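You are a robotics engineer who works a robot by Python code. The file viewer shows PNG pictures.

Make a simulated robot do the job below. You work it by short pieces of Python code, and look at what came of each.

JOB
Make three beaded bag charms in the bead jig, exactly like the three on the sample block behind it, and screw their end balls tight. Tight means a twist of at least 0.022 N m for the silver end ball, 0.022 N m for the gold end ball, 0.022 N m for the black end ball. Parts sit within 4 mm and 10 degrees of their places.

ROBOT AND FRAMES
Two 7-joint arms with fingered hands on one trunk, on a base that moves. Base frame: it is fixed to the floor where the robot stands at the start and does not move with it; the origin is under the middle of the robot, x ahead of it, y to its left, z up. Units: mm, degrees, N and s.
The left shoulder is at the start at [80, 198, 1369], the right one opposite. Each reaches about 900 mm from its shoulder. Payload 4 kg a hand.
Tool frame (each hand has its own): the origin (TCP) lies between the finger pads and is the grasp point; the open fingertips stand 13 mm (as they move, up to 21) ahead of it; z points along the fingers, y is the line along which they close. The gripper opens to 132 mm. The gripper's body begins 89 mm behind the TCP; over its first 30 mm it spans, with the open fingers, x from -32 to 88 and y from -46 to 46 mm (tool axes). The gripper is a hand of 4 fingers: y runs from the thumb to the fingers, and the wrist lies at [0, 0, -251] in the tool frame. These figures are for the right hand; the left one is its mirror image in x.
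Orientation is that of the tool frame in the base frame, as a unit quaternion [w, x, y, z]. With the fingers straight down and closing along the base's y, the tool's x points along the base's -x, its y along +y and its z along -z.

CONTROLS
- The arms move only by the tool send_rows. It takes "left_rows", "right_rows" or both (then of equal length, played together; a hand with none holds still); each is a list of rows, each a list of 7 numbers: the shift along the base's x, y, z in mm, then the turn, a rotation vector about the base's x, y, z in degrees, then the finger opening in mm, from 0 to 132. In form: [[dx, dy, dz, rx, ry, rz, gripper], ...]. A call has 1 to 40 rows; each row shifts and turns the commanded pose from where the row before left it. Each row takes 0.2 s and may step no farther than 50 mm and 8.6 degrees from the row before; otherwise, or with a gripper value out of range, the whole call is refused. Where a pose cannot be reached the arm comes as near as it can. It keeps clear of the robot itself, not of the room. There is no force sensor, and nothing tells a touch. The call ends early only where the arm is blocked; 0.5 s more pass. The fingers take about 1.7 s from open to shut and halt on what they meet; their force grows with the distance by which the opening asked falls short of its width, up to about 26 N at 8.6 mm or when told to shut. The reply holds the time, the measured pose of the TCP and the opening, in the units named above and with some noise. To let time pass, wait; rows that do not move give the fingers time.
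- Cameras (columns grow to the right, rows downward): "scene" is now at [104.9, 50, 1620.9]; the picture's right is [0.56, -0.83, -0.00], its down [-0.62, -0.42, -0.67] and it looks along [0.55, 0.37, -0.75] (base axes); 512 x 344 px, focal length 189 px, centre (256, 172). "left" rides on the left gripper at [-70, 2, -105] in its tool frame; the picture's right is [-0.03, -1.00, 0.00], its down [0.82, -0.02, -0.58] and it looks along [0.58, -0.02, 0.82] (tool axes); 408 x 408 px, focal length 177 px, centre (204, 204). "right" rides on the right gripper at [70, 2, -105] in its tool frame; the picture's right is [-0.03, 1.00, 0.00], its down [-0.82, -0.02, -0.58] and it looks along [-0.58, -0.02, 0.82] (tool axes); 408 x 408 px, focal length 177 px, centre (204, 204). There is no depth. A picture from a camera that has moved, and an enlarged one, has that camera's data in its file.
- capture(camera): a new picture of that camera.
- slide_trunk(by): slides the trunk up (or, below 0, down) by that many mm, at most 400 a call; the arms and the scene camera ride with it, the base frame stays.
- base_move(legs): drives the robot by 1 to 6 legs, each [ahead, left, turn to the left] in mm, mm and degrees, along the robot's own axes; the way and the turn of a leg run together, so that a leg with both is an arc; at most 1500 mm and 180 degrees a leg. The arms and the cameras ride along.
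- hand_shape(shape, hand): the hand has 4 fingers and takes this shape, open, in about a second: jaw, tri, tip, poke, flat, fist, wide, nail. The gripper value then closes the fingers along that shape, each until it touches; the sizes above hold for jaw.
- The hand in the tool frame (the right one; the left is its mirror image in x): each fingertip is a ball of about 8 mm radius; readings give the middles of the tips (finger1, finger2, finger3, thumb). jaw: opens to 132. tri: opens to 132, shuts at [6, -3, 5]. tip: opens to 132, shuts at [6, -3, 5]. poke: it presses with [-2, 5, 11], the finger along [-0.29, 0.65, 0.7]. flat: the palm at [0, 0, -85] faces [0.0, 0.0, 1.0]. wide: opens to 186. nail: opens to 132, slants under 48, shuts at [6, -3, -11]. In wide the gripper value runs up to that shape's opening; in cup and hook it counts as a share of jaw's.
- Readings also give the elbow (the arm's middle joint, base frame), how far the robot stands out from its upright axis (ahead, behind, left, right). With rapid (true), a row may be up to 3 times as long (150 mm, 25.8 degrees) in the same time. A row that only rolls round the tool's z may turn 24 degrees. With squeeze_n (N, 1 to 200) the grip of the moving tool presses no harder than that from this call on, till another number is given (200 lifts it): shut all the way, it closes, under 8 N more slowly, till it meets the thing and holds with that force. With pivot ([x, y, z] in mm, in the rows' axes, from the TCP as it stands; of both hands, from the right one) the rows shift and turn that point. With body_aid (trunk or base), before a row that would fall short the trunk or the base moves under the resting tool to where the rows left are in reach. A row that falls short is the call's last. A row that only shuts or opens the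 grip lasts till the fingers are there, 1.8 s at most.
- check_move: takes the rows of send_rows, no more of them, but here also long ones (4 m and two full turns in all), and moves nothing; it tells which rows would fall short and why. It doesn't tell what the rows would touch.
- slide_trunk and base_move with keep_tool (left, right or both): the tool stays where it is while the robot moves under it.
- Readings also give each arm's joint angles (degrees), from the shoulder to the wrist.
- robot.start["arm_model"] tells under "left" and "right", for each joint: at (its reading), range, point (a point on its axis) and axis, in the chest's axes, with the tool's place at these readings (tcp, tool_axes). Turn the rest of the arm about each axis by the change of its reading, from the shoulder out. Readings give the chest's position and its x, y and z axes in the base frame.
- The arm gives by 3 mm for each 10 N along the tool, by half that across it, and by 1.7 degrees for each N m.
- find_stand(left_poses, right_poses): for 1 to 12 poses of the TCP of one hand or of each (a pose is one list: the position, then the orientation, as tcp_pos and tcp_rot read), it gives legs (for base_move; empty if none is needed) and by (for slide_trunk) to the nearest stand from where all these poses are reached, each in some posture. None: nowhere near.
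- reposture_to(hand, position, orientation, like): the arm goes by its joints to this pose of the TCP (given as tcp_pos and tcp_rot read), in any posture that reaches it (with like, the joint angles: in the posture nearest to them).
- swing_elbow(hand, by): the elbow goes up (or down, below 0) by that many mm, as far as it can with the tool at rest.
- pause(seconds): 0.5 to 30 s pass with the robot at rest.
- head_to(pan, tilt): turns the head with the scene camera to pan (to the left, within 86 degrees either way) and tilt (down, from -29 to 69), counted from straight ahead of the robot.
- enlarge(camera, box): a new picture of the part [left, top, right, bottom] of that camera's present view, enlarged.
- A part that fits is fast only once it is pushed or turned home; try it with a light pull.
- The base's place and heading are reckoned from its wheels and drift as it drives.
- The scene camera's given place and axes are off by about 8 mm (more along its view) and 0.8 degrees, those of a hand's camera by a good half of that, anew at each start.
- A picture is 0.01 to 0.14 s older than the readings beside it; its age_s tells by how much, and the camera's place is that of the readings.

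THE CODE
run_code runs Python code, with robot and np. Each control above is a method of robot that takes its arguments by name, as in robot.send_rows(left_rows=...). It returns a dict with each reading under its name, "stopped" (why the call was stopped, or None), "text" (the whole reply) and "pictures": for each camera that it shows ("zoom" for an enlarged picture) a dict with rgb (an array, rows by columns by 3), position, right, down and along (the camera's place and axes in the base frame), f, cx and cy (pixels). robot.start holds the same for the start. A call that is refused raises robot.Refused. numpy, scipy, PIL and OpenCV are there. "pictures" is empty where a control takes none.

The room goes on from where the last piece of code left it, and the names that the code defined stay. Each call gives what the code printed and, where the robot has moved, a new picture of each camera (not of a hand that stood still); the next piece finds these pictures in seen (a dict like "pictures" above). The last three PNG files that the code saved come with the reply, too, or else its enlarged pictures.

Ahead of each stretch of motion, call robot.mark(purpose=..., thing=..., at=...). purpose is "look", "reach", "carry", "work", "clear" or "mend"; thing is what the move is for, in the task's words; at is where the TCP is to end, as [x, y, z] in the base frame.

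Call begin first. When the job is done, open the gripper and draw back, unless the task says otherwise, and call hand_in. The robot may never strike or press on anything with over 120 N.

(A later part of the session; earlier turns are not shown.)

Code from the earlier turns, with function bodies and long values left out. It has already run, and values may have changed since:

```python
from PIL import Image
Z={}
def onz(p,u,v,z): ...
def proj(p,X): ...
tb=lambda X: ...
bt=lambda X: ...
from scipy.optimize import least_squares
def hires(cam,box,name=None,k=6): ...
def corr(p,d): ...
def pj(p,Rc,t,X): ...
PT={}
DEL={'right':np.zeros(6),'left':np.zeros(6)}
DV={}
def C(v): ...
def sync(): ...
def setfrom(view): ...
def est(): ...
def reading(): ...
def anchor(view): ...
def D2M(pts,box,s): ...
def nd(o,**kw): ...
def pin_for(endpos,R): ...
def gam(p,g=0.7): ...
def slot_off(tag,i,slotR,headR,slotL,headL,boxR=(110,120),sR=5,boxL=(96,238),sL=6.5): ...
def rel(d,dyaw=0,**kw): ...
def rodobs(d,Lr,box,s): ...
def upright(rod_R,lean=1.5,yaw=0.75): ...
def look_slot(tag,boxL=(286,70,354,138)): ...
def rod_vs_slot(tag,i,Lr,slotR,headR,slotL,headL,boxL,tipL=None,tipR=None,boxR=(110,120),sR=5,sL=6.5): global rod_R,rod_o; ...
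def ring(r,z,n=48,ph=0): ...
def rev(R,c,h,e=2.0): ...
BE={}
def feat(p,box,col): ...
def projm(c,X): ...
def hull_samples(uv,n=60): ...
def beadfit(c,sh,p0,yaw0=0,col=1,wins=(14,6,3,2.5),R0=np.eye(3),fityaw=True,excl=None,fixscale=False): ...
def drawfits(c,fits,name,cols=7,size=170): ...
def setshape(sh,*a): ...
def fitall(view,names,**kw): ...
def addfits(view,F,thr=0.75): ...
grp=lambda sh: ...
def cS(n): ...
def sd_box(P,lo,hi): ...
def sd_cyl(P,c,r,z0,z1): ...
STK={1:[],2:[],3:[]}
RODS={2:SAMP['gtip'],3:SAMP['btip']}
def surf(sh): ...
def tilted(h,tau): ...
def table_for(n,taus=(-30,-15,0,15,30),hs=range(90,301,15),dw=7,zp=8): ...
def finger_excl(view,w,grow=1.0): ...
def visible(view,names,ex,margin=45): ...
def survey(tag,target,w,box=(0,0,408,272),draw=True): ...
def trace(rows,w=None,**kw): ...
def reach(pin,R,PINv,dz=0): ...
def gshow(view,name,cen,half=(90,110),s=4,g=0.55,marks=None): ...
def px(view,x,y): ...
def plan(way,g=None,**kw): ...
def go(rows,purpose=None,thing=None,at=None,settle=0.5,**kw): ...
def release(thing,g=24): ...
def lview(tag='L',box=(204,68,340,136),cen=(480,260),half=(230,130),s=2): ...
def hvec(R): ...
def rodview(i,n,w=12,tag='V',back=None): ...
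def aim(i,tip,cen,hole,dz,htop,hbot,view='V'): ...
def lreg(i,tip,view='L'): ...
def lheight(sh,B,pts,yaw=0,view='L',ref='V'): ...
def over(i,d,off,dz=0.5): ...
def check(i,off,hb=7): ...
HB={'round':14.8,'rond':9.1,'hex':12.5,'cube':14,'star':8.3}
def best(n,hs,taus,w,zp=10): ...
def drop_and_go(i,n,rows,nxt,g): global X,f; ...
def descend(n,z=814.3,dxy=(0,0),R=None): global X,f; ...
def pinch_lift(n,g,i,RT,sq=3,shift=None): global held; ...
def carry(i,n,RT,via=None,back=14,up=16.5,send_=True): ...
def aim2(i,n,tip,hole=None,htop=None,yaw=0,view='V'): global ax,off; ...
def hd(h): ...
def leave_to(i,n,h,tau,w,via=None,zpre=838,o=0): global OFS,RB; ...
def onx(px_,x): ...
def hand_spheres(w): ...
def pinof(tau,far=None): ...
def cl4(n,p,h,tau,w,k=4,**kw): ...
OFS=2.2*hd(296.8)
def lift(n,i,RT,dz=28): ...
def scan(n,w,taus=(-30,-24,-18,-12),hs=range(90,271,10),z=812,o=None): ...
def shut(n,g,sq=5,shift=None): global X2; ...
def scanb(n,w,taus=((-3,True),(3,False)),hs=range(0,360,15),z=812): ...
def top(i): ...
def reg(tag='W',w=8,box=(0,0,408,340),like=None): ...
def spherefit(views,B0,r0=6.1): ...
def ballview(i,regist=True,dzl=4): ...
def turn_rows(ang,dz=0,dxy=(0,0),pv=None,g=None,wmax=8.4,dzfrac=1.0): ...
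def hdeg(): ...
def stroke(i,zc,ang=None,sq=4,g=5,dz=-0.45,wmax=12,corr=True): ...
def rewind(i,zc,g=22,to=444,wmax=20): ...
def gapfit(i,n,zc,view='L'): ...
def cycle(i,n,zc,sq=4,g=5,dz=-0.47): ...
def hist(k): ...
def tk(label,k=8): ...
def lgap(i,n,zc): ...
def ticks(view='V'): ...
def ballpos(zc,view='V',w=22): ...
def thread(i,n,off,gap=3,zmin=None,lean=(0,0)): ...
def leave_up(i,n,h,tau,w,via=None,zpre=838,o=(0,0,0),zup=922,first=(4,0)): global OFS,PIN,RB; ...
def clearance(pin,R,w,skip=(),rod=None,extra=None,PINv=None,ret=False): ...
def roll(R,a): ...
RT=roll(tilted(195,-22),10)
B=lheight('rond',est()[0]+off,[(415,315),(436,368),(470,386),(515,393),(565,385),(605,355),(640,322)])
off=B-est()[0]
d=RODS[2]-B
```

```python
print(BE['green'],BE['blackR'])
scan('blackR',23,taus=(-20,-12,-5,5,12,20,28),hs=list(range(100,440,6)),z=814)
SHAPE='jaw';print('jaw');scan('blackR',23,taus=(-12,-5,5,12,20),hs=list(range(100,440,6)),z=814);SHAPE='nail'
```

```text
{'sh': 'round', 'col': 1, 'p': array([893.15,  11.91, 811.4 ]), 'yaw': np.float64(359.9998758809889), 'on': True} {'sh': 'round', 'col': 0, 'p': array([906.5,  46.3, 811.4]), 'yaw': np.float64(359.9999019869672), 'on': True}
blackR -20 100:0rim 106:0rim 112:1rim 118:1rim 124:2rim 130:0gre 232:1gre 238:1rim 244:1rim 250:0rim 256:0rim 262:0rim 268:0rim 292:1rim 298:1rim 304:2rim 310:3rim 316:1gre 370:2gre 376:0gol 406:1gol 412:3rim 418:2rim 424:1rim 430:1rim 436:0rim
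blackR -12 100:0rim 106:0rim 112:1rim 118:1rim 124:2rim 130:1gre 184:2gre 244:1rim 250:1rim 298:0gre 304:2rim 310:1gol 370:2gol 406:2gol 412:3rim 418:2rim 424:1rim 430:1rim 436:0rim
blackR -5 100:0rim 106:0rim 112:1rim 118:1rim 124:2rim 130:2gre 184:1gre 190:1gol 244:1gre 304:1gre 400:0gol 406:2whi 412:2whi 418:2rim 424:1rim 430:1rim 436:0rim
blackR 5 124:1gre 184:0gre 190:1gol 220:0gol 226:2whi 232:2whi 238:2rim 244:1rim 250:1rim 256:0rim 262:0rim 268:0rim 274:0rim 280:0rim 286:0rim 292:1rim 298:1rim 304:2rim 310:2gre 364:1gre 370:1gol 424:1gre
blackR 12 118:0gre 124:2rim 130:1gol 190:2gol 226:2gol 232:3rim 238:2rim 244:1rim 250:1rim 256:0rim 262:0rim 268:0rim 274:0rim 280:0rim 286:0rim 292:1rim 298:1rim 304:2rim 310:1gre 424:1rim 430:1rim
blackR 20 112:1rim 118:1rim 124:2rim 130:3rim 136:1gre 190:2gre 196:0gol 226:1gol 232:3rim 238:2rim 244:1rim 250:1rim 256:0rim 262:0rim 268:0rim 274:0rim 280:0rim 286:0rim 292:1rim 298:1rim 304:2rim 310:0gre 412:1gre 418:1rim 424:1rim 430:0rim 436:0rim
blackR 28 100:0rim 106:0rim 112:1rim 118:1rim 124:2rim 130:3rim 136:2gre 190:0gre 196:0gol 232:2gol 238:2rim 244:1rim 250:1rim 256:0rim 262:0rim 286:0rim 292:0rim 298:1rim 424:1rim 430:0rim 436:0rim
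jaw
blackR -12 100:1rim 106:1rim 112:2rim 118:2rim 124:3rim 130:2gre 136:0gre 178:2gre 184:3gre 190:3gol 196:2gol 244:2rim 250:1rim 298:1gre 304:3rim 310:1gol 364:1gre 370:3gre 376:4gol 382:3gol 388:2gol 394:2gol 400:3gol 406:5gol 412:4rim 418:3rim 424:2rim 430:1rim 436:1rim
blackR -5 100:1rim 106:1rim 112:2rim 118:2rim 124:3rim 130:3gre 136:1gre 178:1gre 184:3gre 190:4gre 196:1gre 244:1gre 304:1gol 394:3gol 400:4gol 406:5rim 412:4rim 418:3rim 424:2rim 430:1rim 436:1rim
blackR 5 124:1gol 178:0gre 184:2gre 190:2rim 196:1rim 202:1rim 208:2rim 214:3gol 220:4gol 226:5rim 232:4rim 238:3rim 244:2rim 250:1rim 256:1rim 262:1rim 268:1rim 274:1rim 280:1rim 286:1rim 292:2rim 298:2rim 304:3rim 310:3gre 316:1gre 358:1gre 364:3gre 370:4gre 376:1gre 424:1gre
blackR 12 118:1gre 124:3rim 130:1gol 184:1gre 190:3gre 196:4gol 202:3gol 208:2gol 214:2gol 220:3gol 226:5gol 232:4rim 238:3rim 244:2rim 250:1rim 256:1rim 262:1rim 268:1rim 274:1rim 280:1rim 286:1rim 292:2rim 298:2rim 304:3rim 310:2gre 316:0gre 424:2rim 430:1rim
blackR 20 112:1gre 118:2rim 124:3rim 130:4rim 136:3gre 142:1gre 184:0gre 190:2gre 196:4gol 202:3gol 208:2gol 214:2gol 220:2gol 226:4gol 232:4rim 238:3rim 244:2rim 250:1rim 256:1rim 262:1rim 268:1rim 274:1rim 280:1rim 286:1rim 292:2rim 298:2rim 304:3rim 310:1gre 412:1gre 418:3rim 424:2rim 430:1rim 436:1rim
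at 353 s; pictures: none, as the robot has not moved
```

```python
PIN=pinof(13);print(cl4('blackR',np.r_[BE['blackR']['p'][:2],814],230,13,23,k=6))
sync();pe,Re=est();print(pe)
rows=leave_up(2,'blackR',230,13,23,zup=pe[2]+42,via=[((760,280,925),tilted(203,-12)),((850,160,890),tilted(218,3)),((900,60,865),tilted(229,12))])
drop_and_go(2,'orange',rows,'blackR',23)
```

```text
[(3.0, 'rim'), (3.0, 'blackR'), (3.4, 'gold'), (6.4, 'whiteR'), (9.3, 'pstar'), (19.2, 'green')]
[649.2  294.68 893.45]
14 (17, 'blackR') True
released 354.1 22.5
t 357.9 rows 14 read [906.8   44.99 836.86] est [906.5  46.3 838. ] open 22.3 q [27.0, -9.3, 39.4, 54.8, 163.2, 91.5, 9.3]
pnp V [-0.47 -1.24 -0.97  0.04  0.05 -0.05] rms 1.03 max 1.9
used ['pstar', 'ystar', 'green', 'blackR'] | pinch [905.21  44.42 837.94] | bead [906.77  46.32 811.4 ] map diff [0.26 0.02 0.  ] yaw 360.0 scale 0.995 inl 0.88
at 358 s; pictures: scene, right, fits.png, l.png
```

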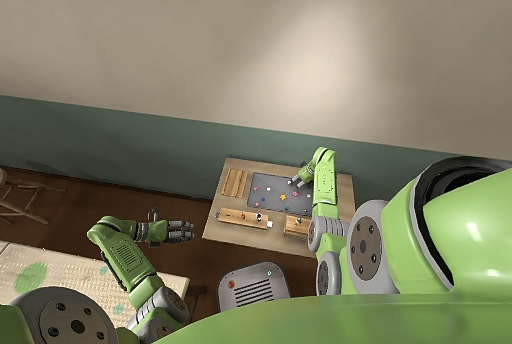

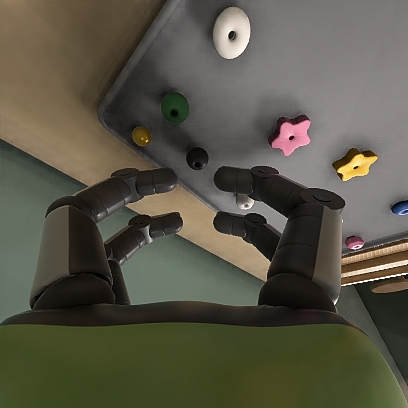

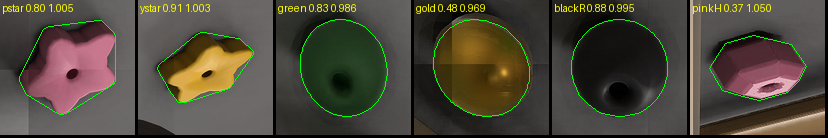

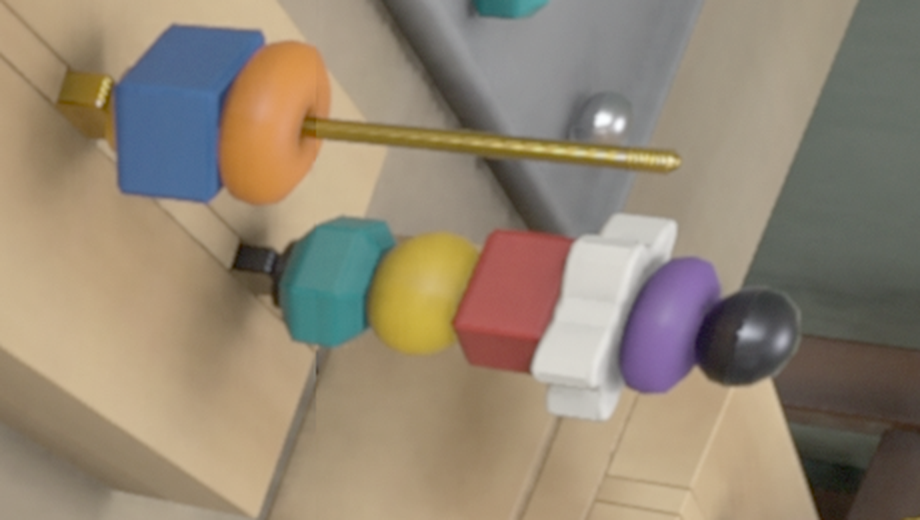

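```python
descend('blackR',z=813.8,dxy=(-0.4,0.1))
```

```text
t 359.4 rows 3 read [905.98  48.34 814.17] est [906.37  46.42 813.8 ] open 22.3 q [26.5, -5.8, 32.8, 56.5, 163.8, 89.7, 10.2]
pnp V [-0.23 -1.58 -0.04  0.03  0.06 -0.07] rms 0.51 max 1.0
used ['ystar', 'green', 'gold', 'blackR', 'pinkH'] | pinch [905.35  47.03 813.97] | bead [906.64  46.24 811.4 ] map diff [ 0.14 -0.06  0.  ] yaw 360.0 scale 0.998 inl 0.80
bead - pinch [ 1.29 -0.8  -2.57]
at 362 s; pictures: scene, right, v.png
```

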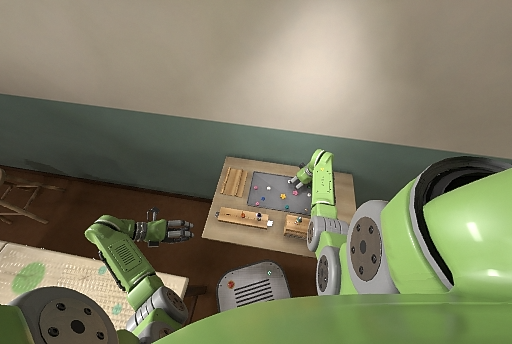

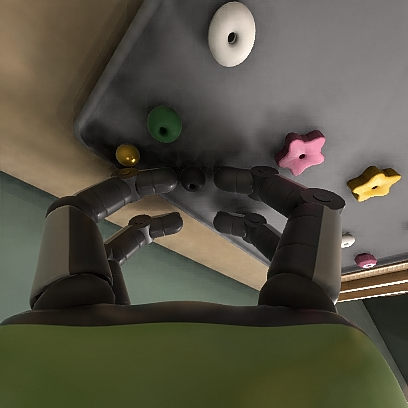

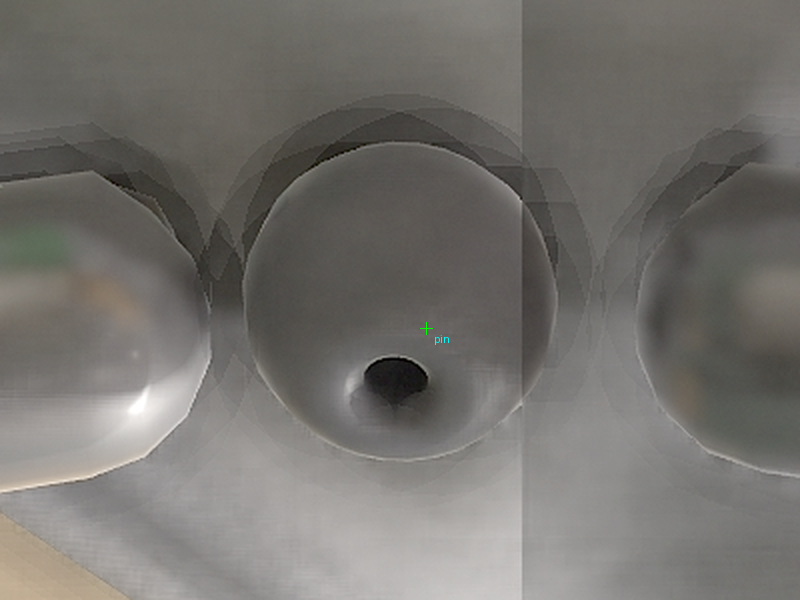

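```python
pe,Re=est()
shut('blackR',9,sq=3.5,shift=-1.0*Re[:,1]);Image.open('g.png').save('g0.png')
RT=tilted(230,13)
for h in(200,215,230,245):
    print(h,[(lambda c:(round(c[0],1),c[1]))(clearance(np.r_[RODS[2][:2],z],tilted(h,13),24,rod=2)) for z in(915,900,885,875)])
lift('blackR',2,RT)
```

```text
367.1 11.9 [[18.5, 14.0, -10.9], [-18.2, 10.9, -12.6], [-18.5, -10.5, -11.9], [17.8, -15.0, -11.1]]
367.6 11.1 [[18.5, 14.0, -10.9], [-17.8, 9.9, -11.7], [-18.5, -10.5, -11.9], [17.8, -15.0, -11.1]]
200 [(np.float64(18.0), 'rod3'), (np.float64(10.2), 'rod3'), (np.float64(2.3), 'rod3'), (np.float64(-2.7), 'rod3')]
215 [(np.float64(24.3), 'rod3'), (np.float64(17.9), 'rod3'), (np.float64(11.7), 'rod3'), (np.float64(8.1), 'rod3')]
230 [(np.float64(33.0), 'rod3'), (np.float64(28.1), 'rod3'), (np.float64(23.0), 'rod3'), (np.float64(20.0), 'rod3')]
245 [(np.float64(42.2), 'rod3'), (np.float64(37.2), 'rod3'), (np.float64(32.9), 'rod3'), (np.float64(26.7), 'rod3')]
t 371.1 rows 4 read [907.12  48.74 842.27] est [906.12  46.39 841.97] open 10.8 q [26.5, -8.3, 36.7, 59.7, 161.2, 95.8, 8.6]
[[18.5, 14.0, -10.9], [-17.8, 9.9, -11.7], [-18.5, -10.5, -11.9], [17.9, -13.6, -10.6]]
at 371 s; pictures: scene, right, g0.png, g.png
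```

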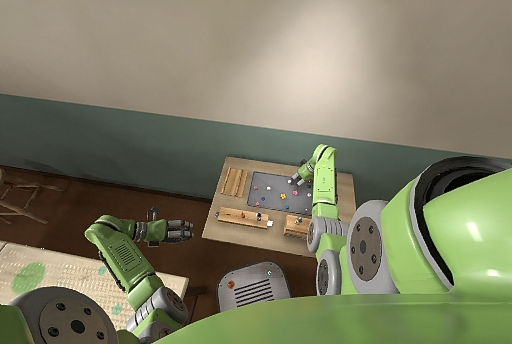

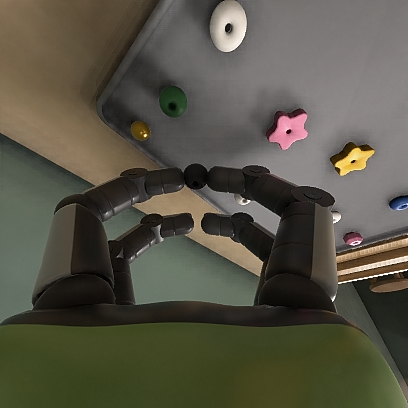

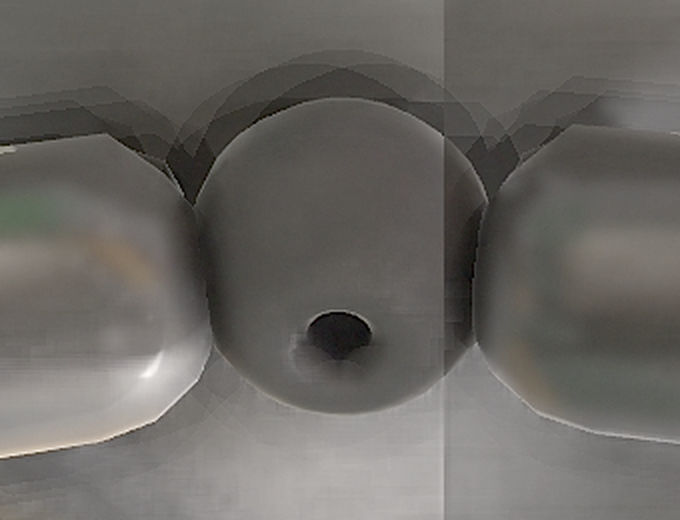

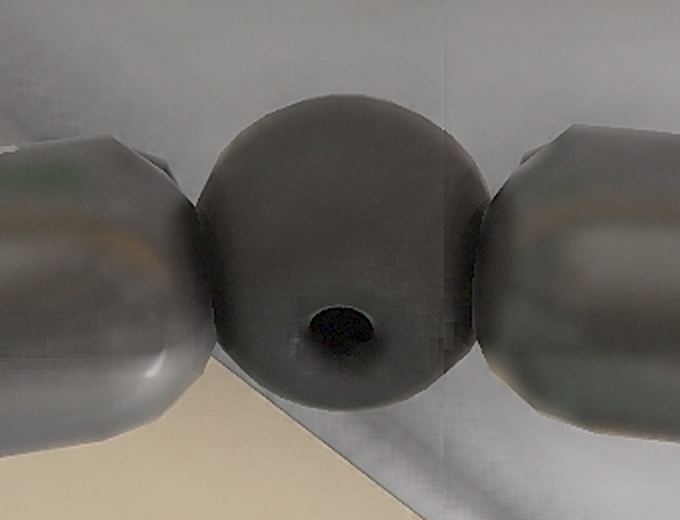

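```python
RODS[2]=np.array([680.6,298.2,902.1]);RT=tilted(235,13)
rows=carry(2,'blackR',RT,via=[((850,170,890),tilted(232,13)),((770,295,922),tilted(234,13))],back=7,up=15.5)
```

```text
14 (31, 'wall')
t 374.8 rows 14 read [684.97 306.76 916.26] est [684.62 303.93 917.6 ] open 10.2 q [-29.6, -30.0, 45.2, 87.0, 145.6, 108.3, 55.2]
pnp V [ 1.03 -1.5  -2.81  0.03 -0.03 -0.01] rms 1.03 max 1.8
used ['white2', 'pinkH', 'blueD', 'pinkR'] pinch [682.93 304.62 917.  ]
at 375 s; pictures: scene, right, v.png, l.png
```

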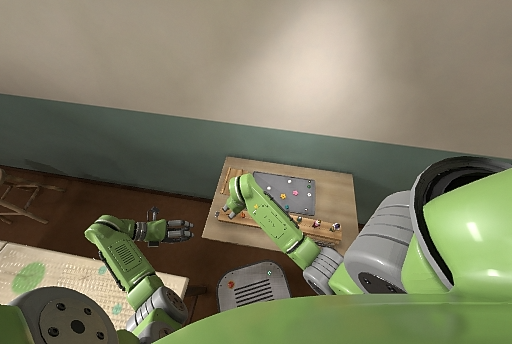

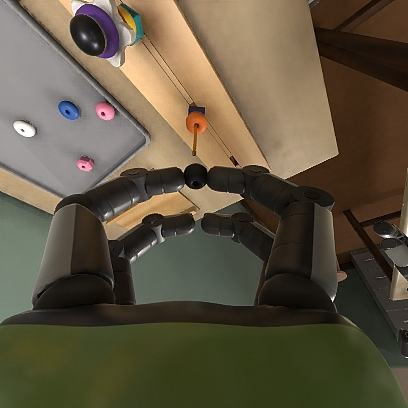

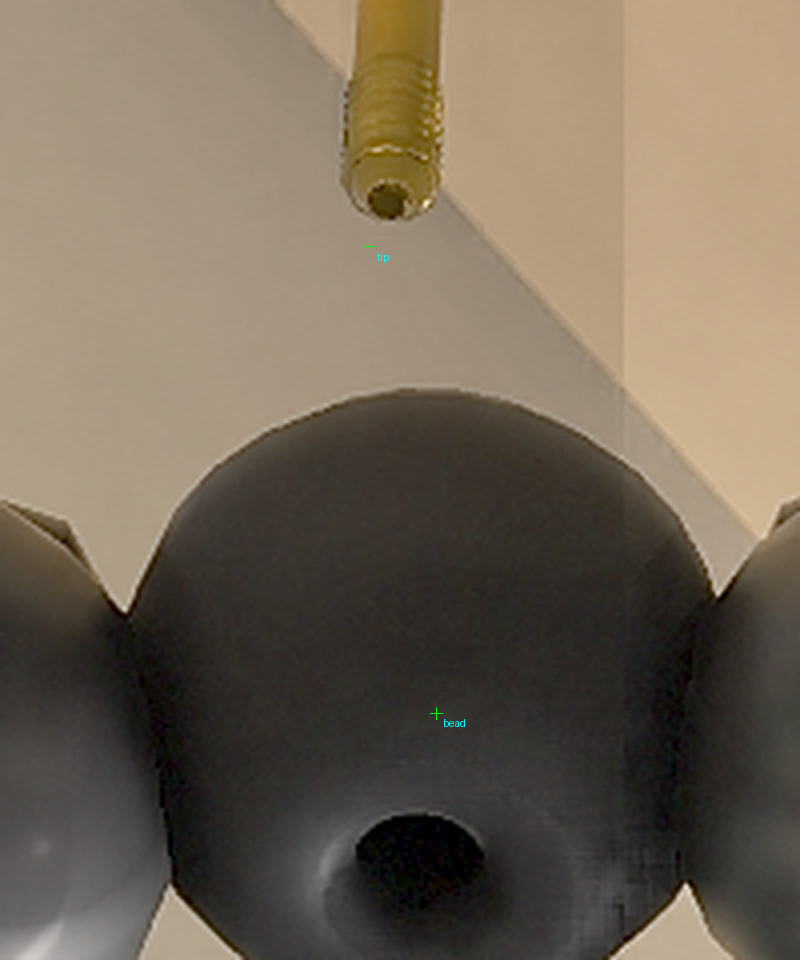

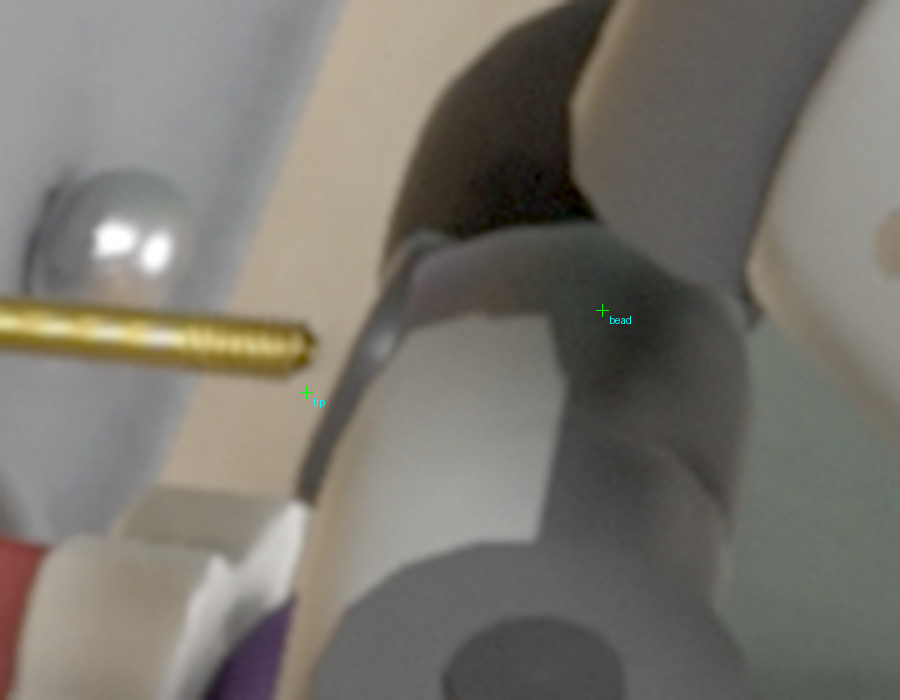

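```python
d=aim2(2,'blackR',(387,200),(420,862),htop=5.8)
lreg(2,(316,347))
B=lheight('round',est()[0]+off,[(382,275),(394,212),(415,150),(441,98),(500,37),(560,6)]);print(B,B-est()[0])
off=B-est()[0];d=RODS[2]-B;print(d)
```

```text
tip [679.3  297.31 902.1 ] moved [-1.3  -0.89  0.  ]
bead [682.96 304.26 914.43] off [ 0.03 -0.36 -2.57] yaw 0.0 scale 1.001 inl 0.55 lean [1.84 1.71] shift [-3.43 -6.73 -4.93]
left shift [ 0.03  2.41  1.37 -0.09 -0.02  0.04]
along ray [1.69] res [ 1.82  0.27  0.13  0.78 -0.2  -2.22]
[683.65 305.09 913.12] [ 0.71  0.47 -3.88]
[ -4.35  -7.78 -11.02]
at 375 s; pictures: fits.png
```

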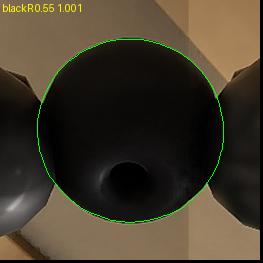

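```python
off=off+[-0.3,-0.1,0];over(2,RODS[2]-est()[0]-off,off,dz=0.8)
```

```text
t 376.2 rows 3 read [681.48 299.45 918.39] est [678.88 296.94 917.8 ] open 10.2 q [-29.3, -31.8, 45.4, 88.6, 145.6, 108.5, 54.9]
pnp V [ 1.01 -1.02 -0.72  0.02 -0.01 -0.01] rms 0.96 max 1.7
used ['white2', 'pinkH', 'blueD', 'pinkR'] bead - tip [ 0.    0.16 12.09]
at 376 s; pictures: scene, right, v.png, l.png
```

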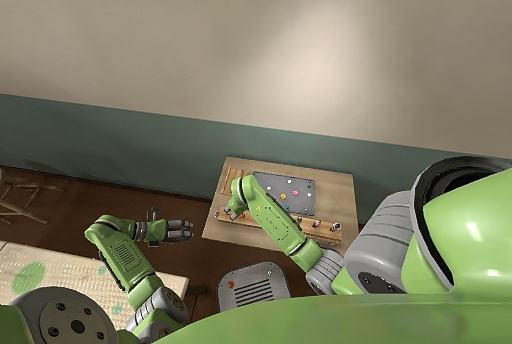

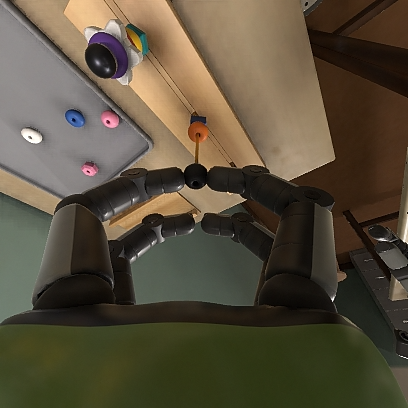

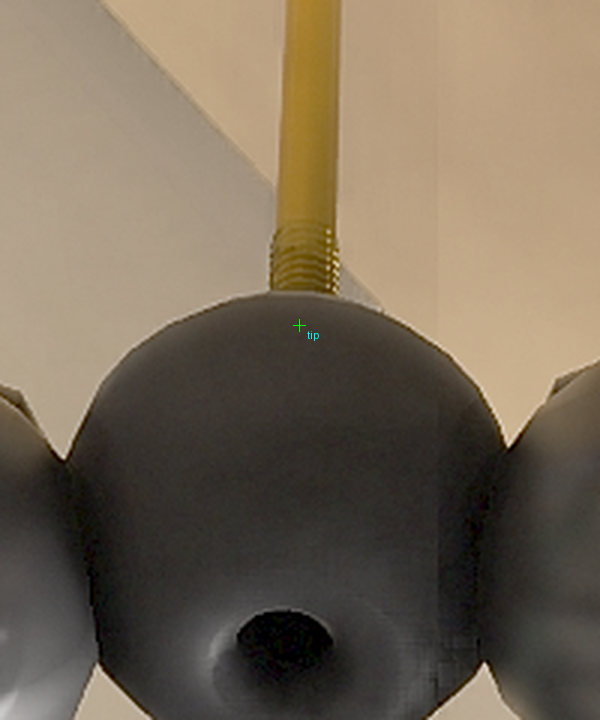

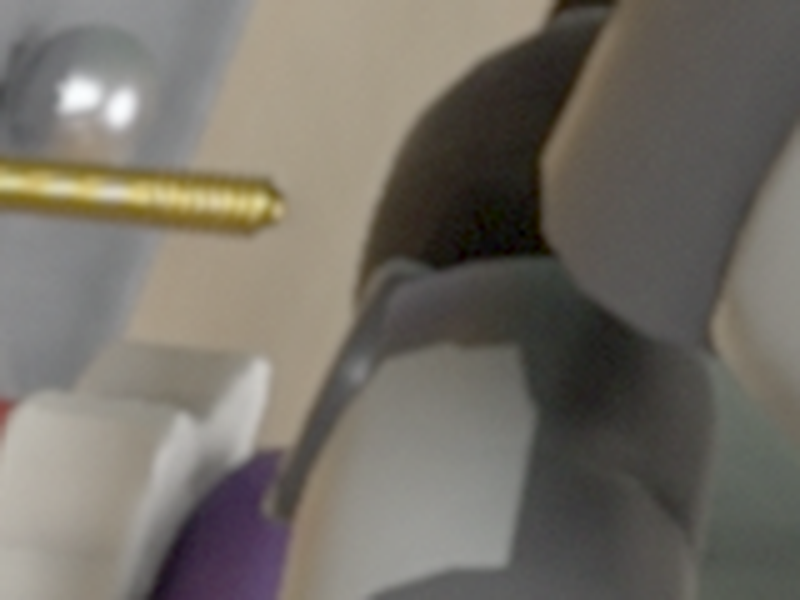

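```python
thread(2,'blackR',off)
n='pstar';print(BE[n])
for k in range(5):
    arm=(BE[n]['yaw']+72*k)%360
    for h in((arm+90)%360,(arm-90)%360):
        if 110<h<260:
            for tau in(-20,-14): print(round(arm),round(h),tau,cl4(n,np.r_[BE[n]['p'][:2],812.5]+2.2*hd(arm),h,tau,30,k=3))
```

```text
t 378.5 rows 7 read [681.47 298.36 872.66] est [678.88 296.94 873.38] open 10.2 q [-29.2, -28.9, 39.2, 85.1, 150.0, 99.1, 59.0]
{'sh': 'star', 'col': 1, 'p': array([847.66,  75.1 , 808.15]), 'yaw': np.float64(55.15484129024506), 'on': True}
55 145 -20 [(2.5, 'pstar'), (7.7, 'ystar'), (11.3, 'whiteR')]
55 145 -14 [(2.5, 'pstar'), (4.4, 'ystar'), (12.5, 'whiteR')]
127 217 -20 [(2.5, 'pstar'), (3.6, 'ystar'), (15.5, 'white1')]
127 217 -14 [(2.5, 'pstar'), (3.8, 'ystar'), (12.1, 'white1')]
271 181 -20 [(2.5, 'pstar'), (9.4, 'white1'), (12.6, 'ystar')]
271 181 -14 [(2.5, 'pstar'), (9.5, 'white1'), (9.6, 'ystar')]
343 253 -20 [(2.5, 'pstar'), (16.0, 'green'), (17.9, 'white1')]
343 253 -14 [(2.5, 'pstar'), (12.7, 'green'), (15.2, 'white1')]
at 379 s; pictures: scene, right, v.png, l.png
```

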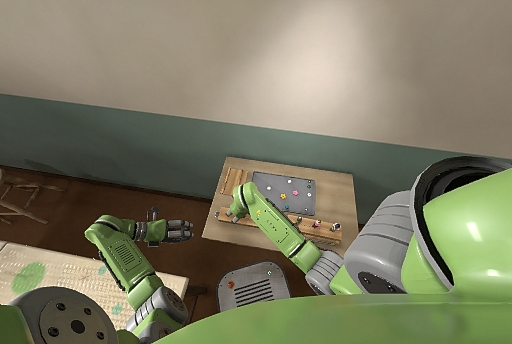

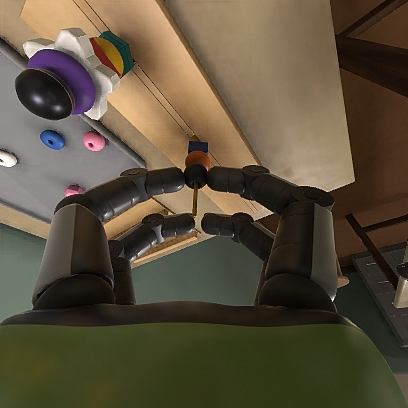

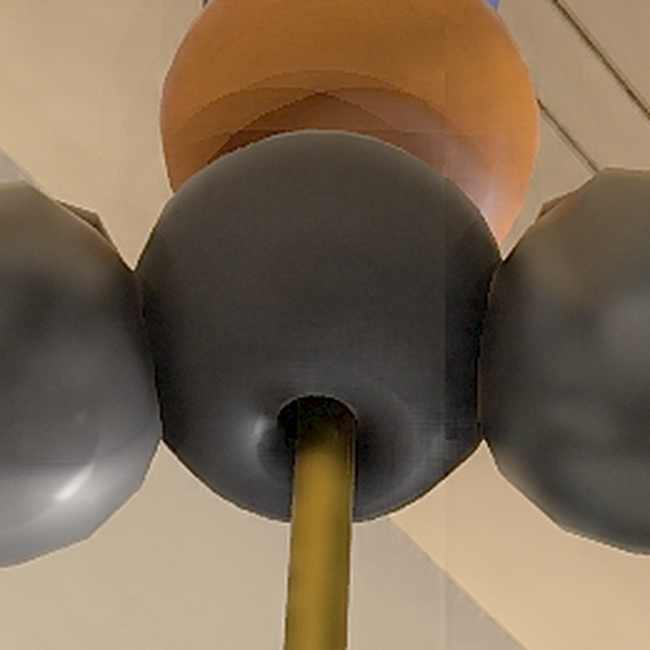

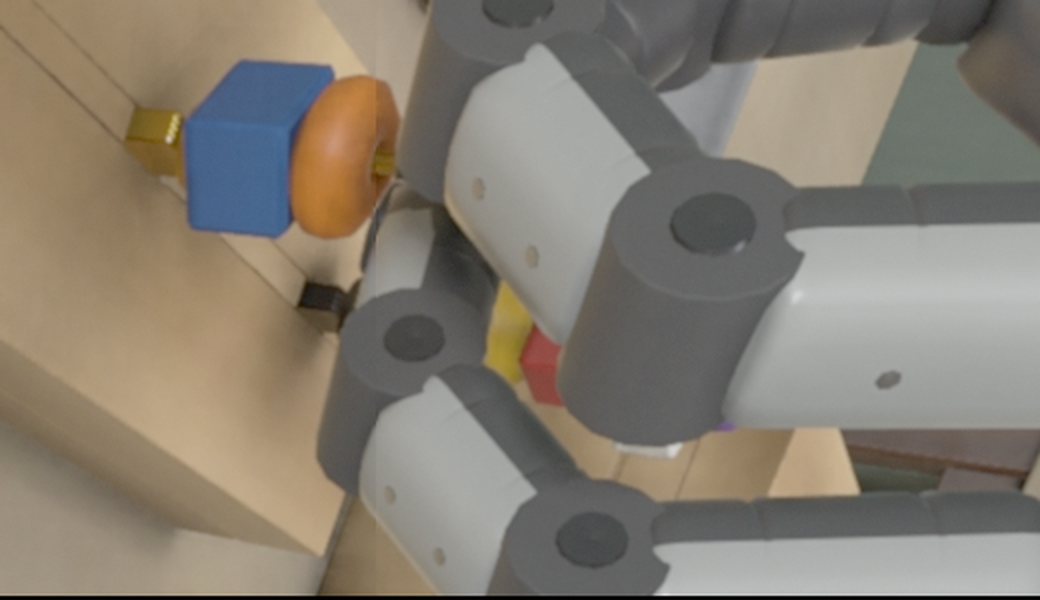

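```python
PIN=pinof(-18);sync();pe,Re=est();print(pe)
rows=leave_up(2,'pstar',181.2,-18,30,o=2.2*hd(271.2),zup=pe[2]+44,via=[((790,300,925),tilted(220,4)),((840,160,885),tilted(195,-10)),((848,85,862),tilted(183,-17))])
for x in rows[:3]: x[6]=24
drop_and_go(2,'blackR',rows,'pstar',24)
```

```text
[701.87 327.57 881.56]
12 (20, 'pstar') True
released 380.0 22.8
t 383.5 rows 12 read [848.01  73.39 840.01] est [847.71  72.9  838.  ] open 27.7 q [19.1, -3.1, 36.4, 51.8, 135.0, 129.4, 48.4]
pnp V [-0.41 -1.76  0.69 -0.01 -0.04  0.13] rms 1.29 max 2.3
used ['teal2', 'silver', 'pstar', 'gold', 'whiteR', 'blueD'] | pinch [846.04  71.66 838.71] | bead [847.46  75.49 808.15] map diff [-0.2  0.4  0. ] yaw 55.0 scale 0.998 inl 0.82
at 383 s; pictures: scene, right, fits.png, l.png
```

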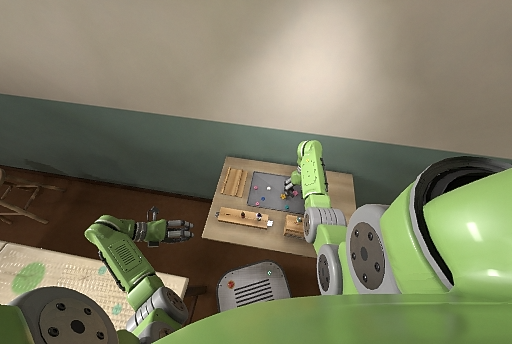

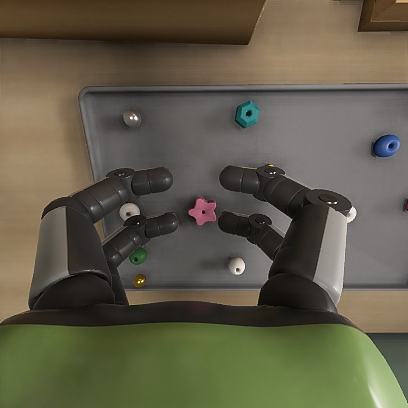

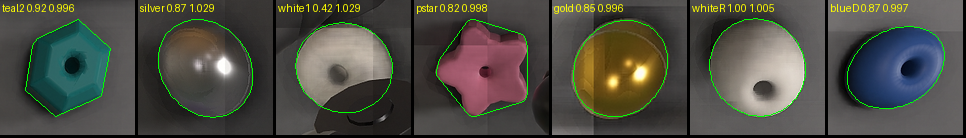

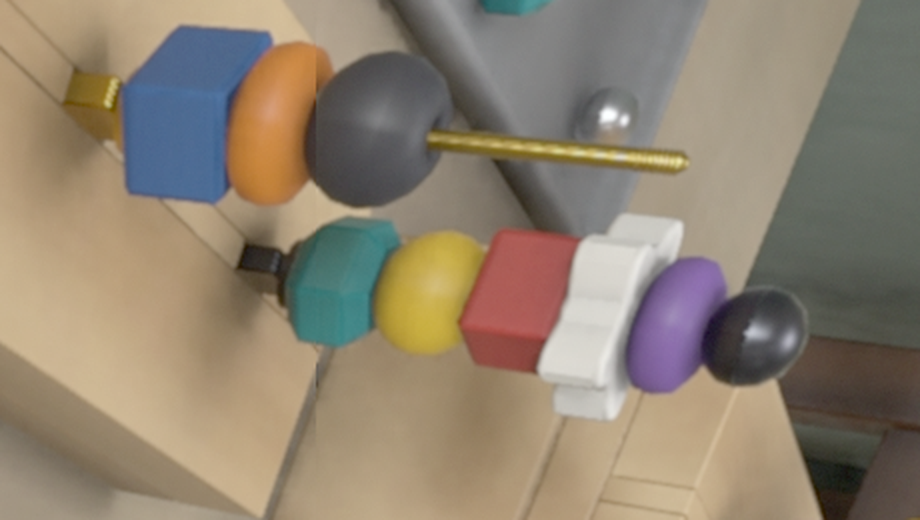

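```python
descend('pstar',z=811.8,dxy=OFS[:2]);print(OFS)
```

```text
t 385.0 rows 3 read [849.97  74.06 812.29] est [847.51  73.29 811.8 ] open 29.3 q [19.0, 1.0, 30.2, 49.7, 139.5, 122.1, 52.9]
pnp V [-0.69 -2.34  0.36 -0.    0.05  0.1 ] rms 1.67 max 3.1
used ['teal2', 'silver', 'pstar', 'whiteR', 'white2'] | pinch [847.93  73.1  812.42] | bead [847.44  75.32 808.15] map diff [-0.22  0.23  0.  ] yaw 54.8 scale 0.997 inl 0.80
bead - pinch [-0.49  2.22 -4.27]
[ 0.05 -2.2   0.  ]
at 385 s; pictures: scene, right, v.png
```

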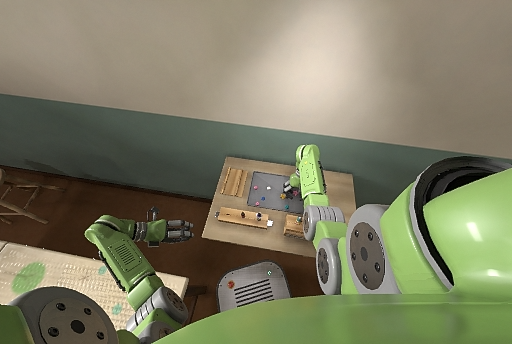

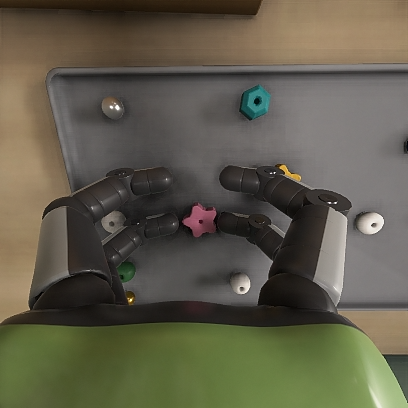

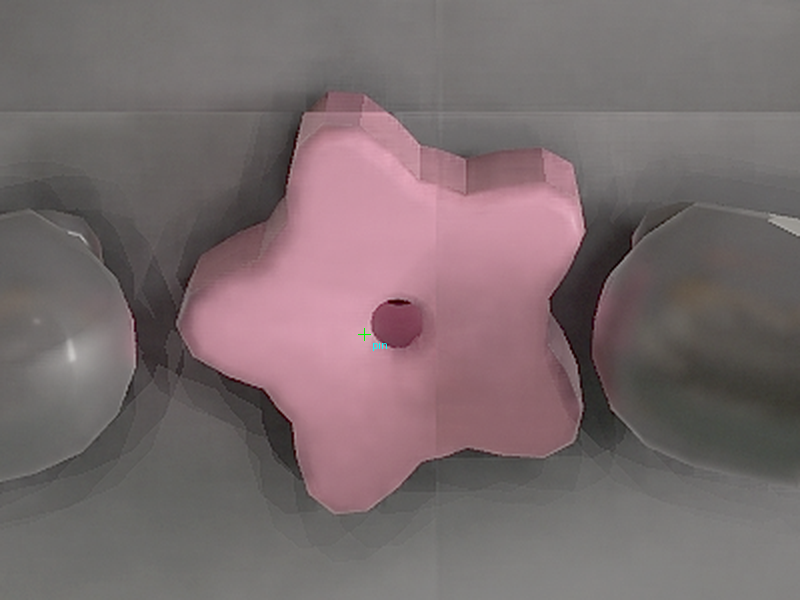

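```python
shut('pstar',15,sq=5,shift=0.7*hd(181)+[0,0,-0.5]);Image.open('g.png').save('g0.png')
RT=tilted(124,-18)
print([(lambda c:(round(c[0],1),c[1]))(clearance(np.r_[RODS[2][:2],z],RT,33,rod=2)) for z in(915,900,885)])
lift('pstar',2,RT)
```

```text
390.5 20.0 [[18.5, 13.1, -12.7], [-17.9, 17.7, -12.0], [-17.4, -17.5, -11.3], [18.5, -17.0, -12.1]]
391.0 20.0 [[18.5, 13.1, -12.7], [-17.9, 17.7, -12.0], [-17.4, -17.5, -11.3], [18.5, -17.0, -12.1]]
[(np.float64(38.3), 'rod3'), (np.float64(33.8), 'rod3'), (np.float64(28.6), 'rod3')]
t 392.8 rows 4 read [848.02  72.64 838.51] est [847.23  73.09 839.92] open 19.5 q [19.0, -2.6, 35.7, 52.0, 135.1, 129.2, 48.6]
[[18.5, 13.1, -12.7], [-17.9, 17.7, -12.0], [-17.4, -17.5, -11.3], [18.5, -17.0, -12.1]]
at 393 s; pictures: scene, right, g0.png, g.png
```

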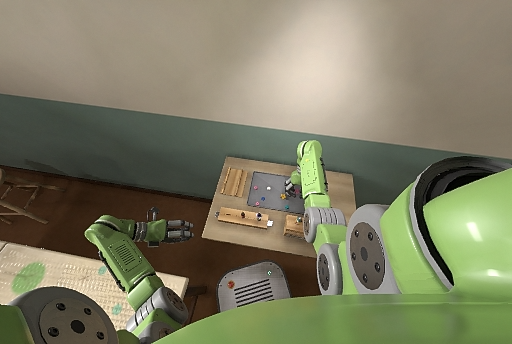

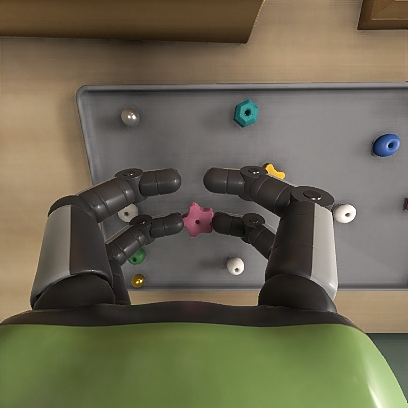

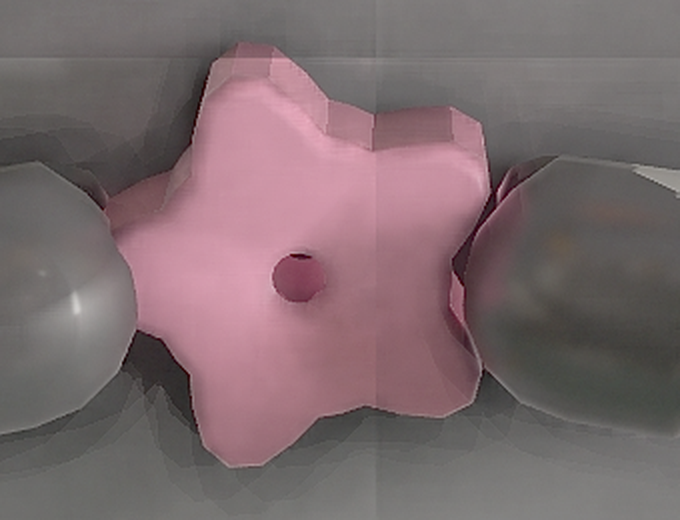

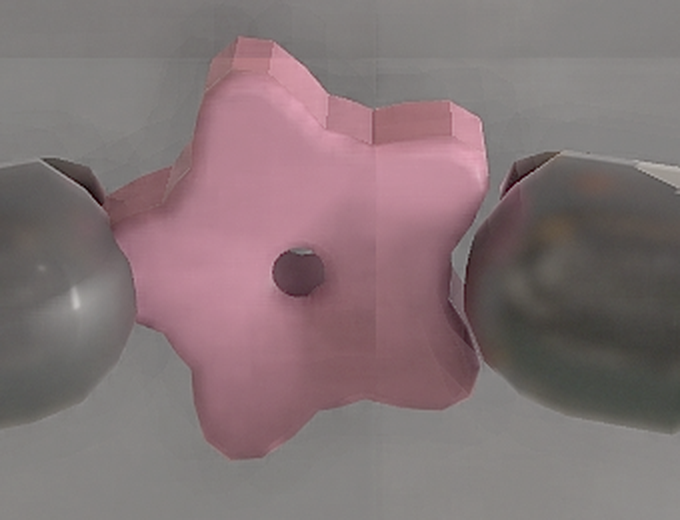

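```python
RODS[2]=np.array([680.3,298.0,902.1]);RT=tilted(126,-18)
rows=carry(2,'pstar',RT,via=[((820,190,890),tilted(155,-18)),((765,285,924),tilted(132,-18))],back=16,up=15)
```

```text
12 (21, 'rod3')
t 396.0 rows 12 read [689.8  287.31 914.98] est [689.7  285.06 917.1 ] open 19.5 q [-16.8, -20.7, 32.0, 92.6, 153.5, 126.9, 144.7]
pnp V [-1.31  0.4   0.05 -0.01 -0.03  0.01] rms 0.19 max 0.3
used ['blueD'] pinch [688.74 285.4  916.47]
at 396 s; pictures: scene, right, v.png, l.png
```

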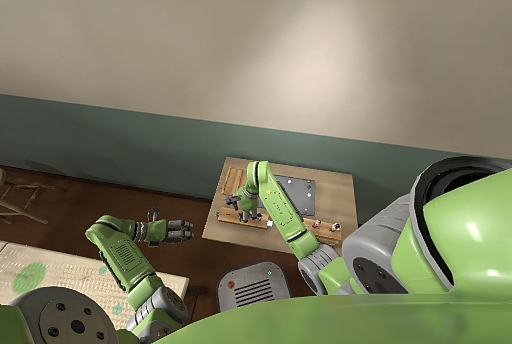

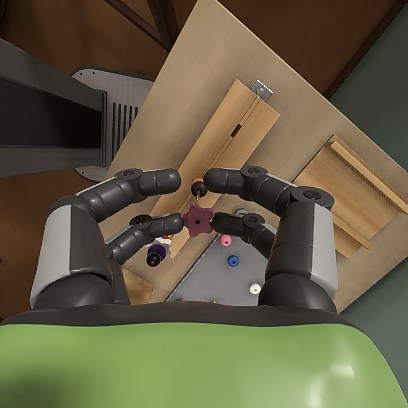

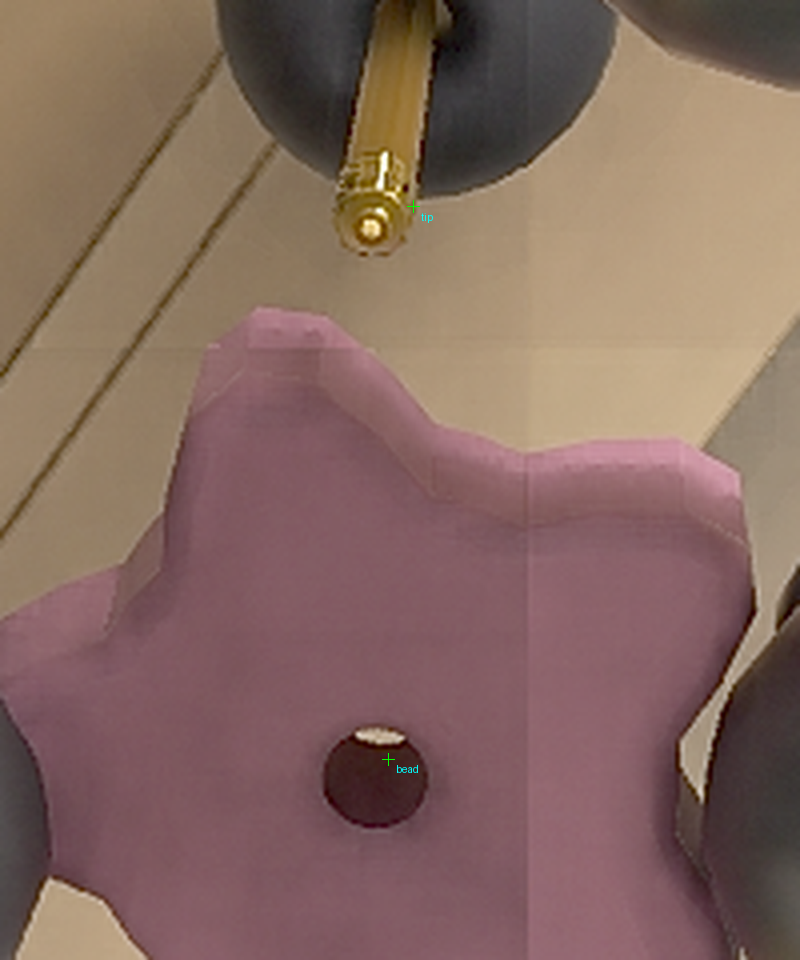

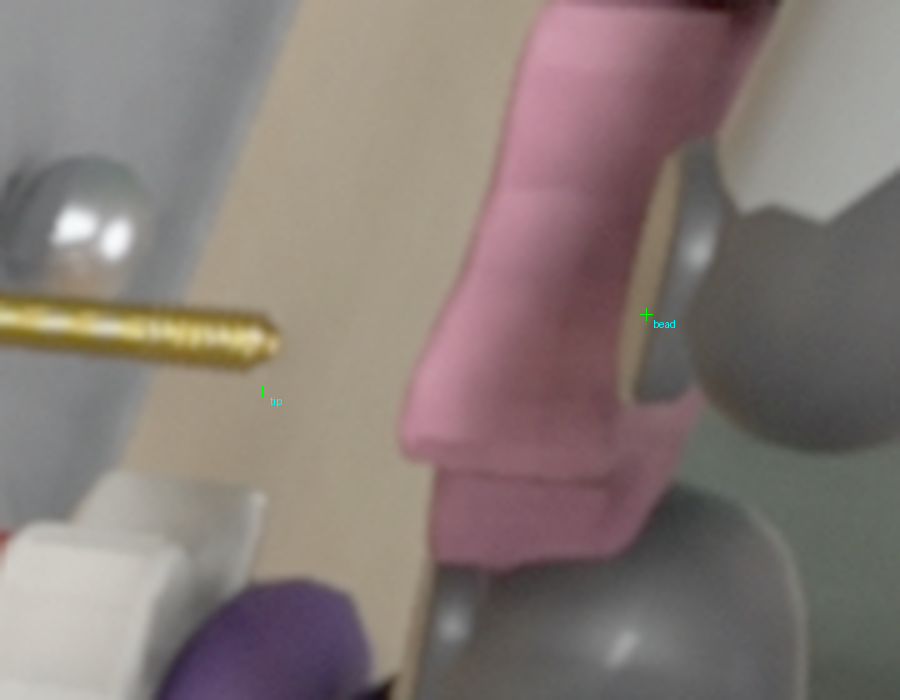

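```python
def dyn_init(view='V',w=12):
    global DYN
    c=C(view);ex=finger_excl(view,w);H,Wd=c['rgb'].shape[:2];cand={k:(b['sh'],b['p'],b['yaw'],b['col']) for k,b in BE.items() if b['on']}
    for i in STK:
        z=836
        for n in STK[i]:
            sh=BE[n]['sh']
            if n in STK[i][-2:] and sh in('round','rond','ball'): cand[n]=(sh,np.r_[RODS[i][:2],z+HB[sh]/2],0,1)
            z+=HB[sh]
    DYN={}
    for k,(sh,p,yaw,col) in cand.items():
        uv=proj(c,bt(p))
        if not(45<uv[0]<Wd-45 and 45<uv[1]<H-45) or ex(uv[None])[0]: continue
        f=beadfit(c,sh,p,yaw,col,wins=(14,7,3,2),excl=ex)
        if f and f['inl']>0.5 and abs(f['scale']-1)<0.06: DYN[k]=(sh,tb(onz(c,*proj(c,bt(f['p'])),p[2])),f['yaw'],col)
    print('landmarks',list(DYN))
def dyn_reg(tag='V',w=12):
    hires('right',[0,68,408,340],tag);anchor(tag);ex=finger_excl(tag,w)
    for it,wins in enumerate(((18,8,4,2.5),(6,3,2))):
        c=C(tag);good={}
        for k,(sh,p,yaw,col) in DYN.items():
            f=beadfit(c,sh,p,yaw,col,wins=wins,excl=ex,fixscale=(it==0))
            if f and f['inl']>(0.42 if it==0 else 0.5) and abs(f['scale']-1)<0.06: good['d_'+k]=proj(c,bt(f['p']));PT['d_'+k]=bt(p)
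        if good:
            d0=DV[tag].copy() if it==0 else d0;p_=Z[tag];Xs=np.array([PT[n] for n in good]);uv=np.array(list(good.values()))
            s=least_squares(lambda d:np.r_[(pj(p_,*corr(p_,DEL['right']+d0+d),Xs)-uv).ravel(),d/([1.0]*3+[0.12]*3)],np.zeros(6),loss='soft_l1',f_scale=1.5);DV[tag]=d0+s.x
    if good: print('dyn',list(good),s.x,'rms %.2f'%np.sqrt((s.fun[:-6]**2).mean()))
    else: print('NO LANDMARKS')
    return setfrom(tag)
def check(i,off):
    pe,Re=dyn_reg('V');c=C('V');print('bead - tip',pe+off-RODS[i])
    gshow('V','v',proj(c,bt(pe+off+[0,0,-10])),half=(100,120),s=3,marks={'tip':proj(c,bt(RODS[i]))})
    hires('left',[272,68,340,136] if i>1 else [272,0,340,136],'L');DV['L']=DV['LU'].copy();cl=C('L')
    gshow('L','l',proj(cl,bt(RODS[i]+[0,0,6])),half=(80,70),s=5)
def over(i,d,off,dz=0.5):
    dyn_init();pe,Re=est();r=go(plan([(pe+np.r_[d[:2],dz],Re)],n=3));check(i,off)
d=aim2(2,'pstar',(371,229),(376,777),htop=3.5,yaw=-1)
lreg(2,(281,343))
B=lheight('star',est()[0]+off,[(399,432),(436,558),(535,12),(618,553),(520,567)],yaw=-1);print(B,B-est()[0])
off=B-est()[0];d=RODS[2]-B;print(d)
```

```text
tip [679.59 296.52 902.1 ] moved [-0.71 -1.48  0.  ]
bead [688.2  285.62 912.69] off [-0.54  0.23 -3.77] yaw -2.3 scale 0.993 inl 0.67 lean [ 0.6  -0.49] shift [-8.57 10.87 -6.44]
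left shift [-0.05  2.21  1.3  -0.08 -0.02  0.03]
along ray [1.37] res [-0.78  0.68  0.42 -0.51  0.57]
[688.45 285.17 911.42] [-0.29 -0.23 -5.04]
[-8.86 11.36 -9.32]
at 396 s; pictures: fits.png
```

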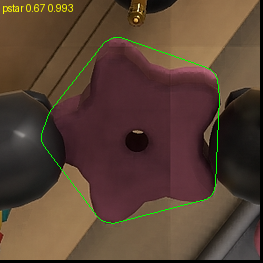

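```python
over(2,d,off,dz=-1.2)
```

```text
landmarks ['blueD', 'pinkR', 'blackR', 'black']
t 397.6 rows 3 read [682.04 297.8  915.08] est [679.87 296.75 915.27] open 19.5 q [-19.3, -20.1, 31.4, 92.7, 154.1, 125.7, 147.8]
dyn ['d_blueD', 'd_pinkR', 'd_blackR', 'd_black'] [ 0.16  0.88  0.11 -0.06  0.05 -0.01] rms 0.25
bead - tip [ 0.82 -0.65  8.32]
at 398 s; pictures: scene, right, v.png, l.png
```

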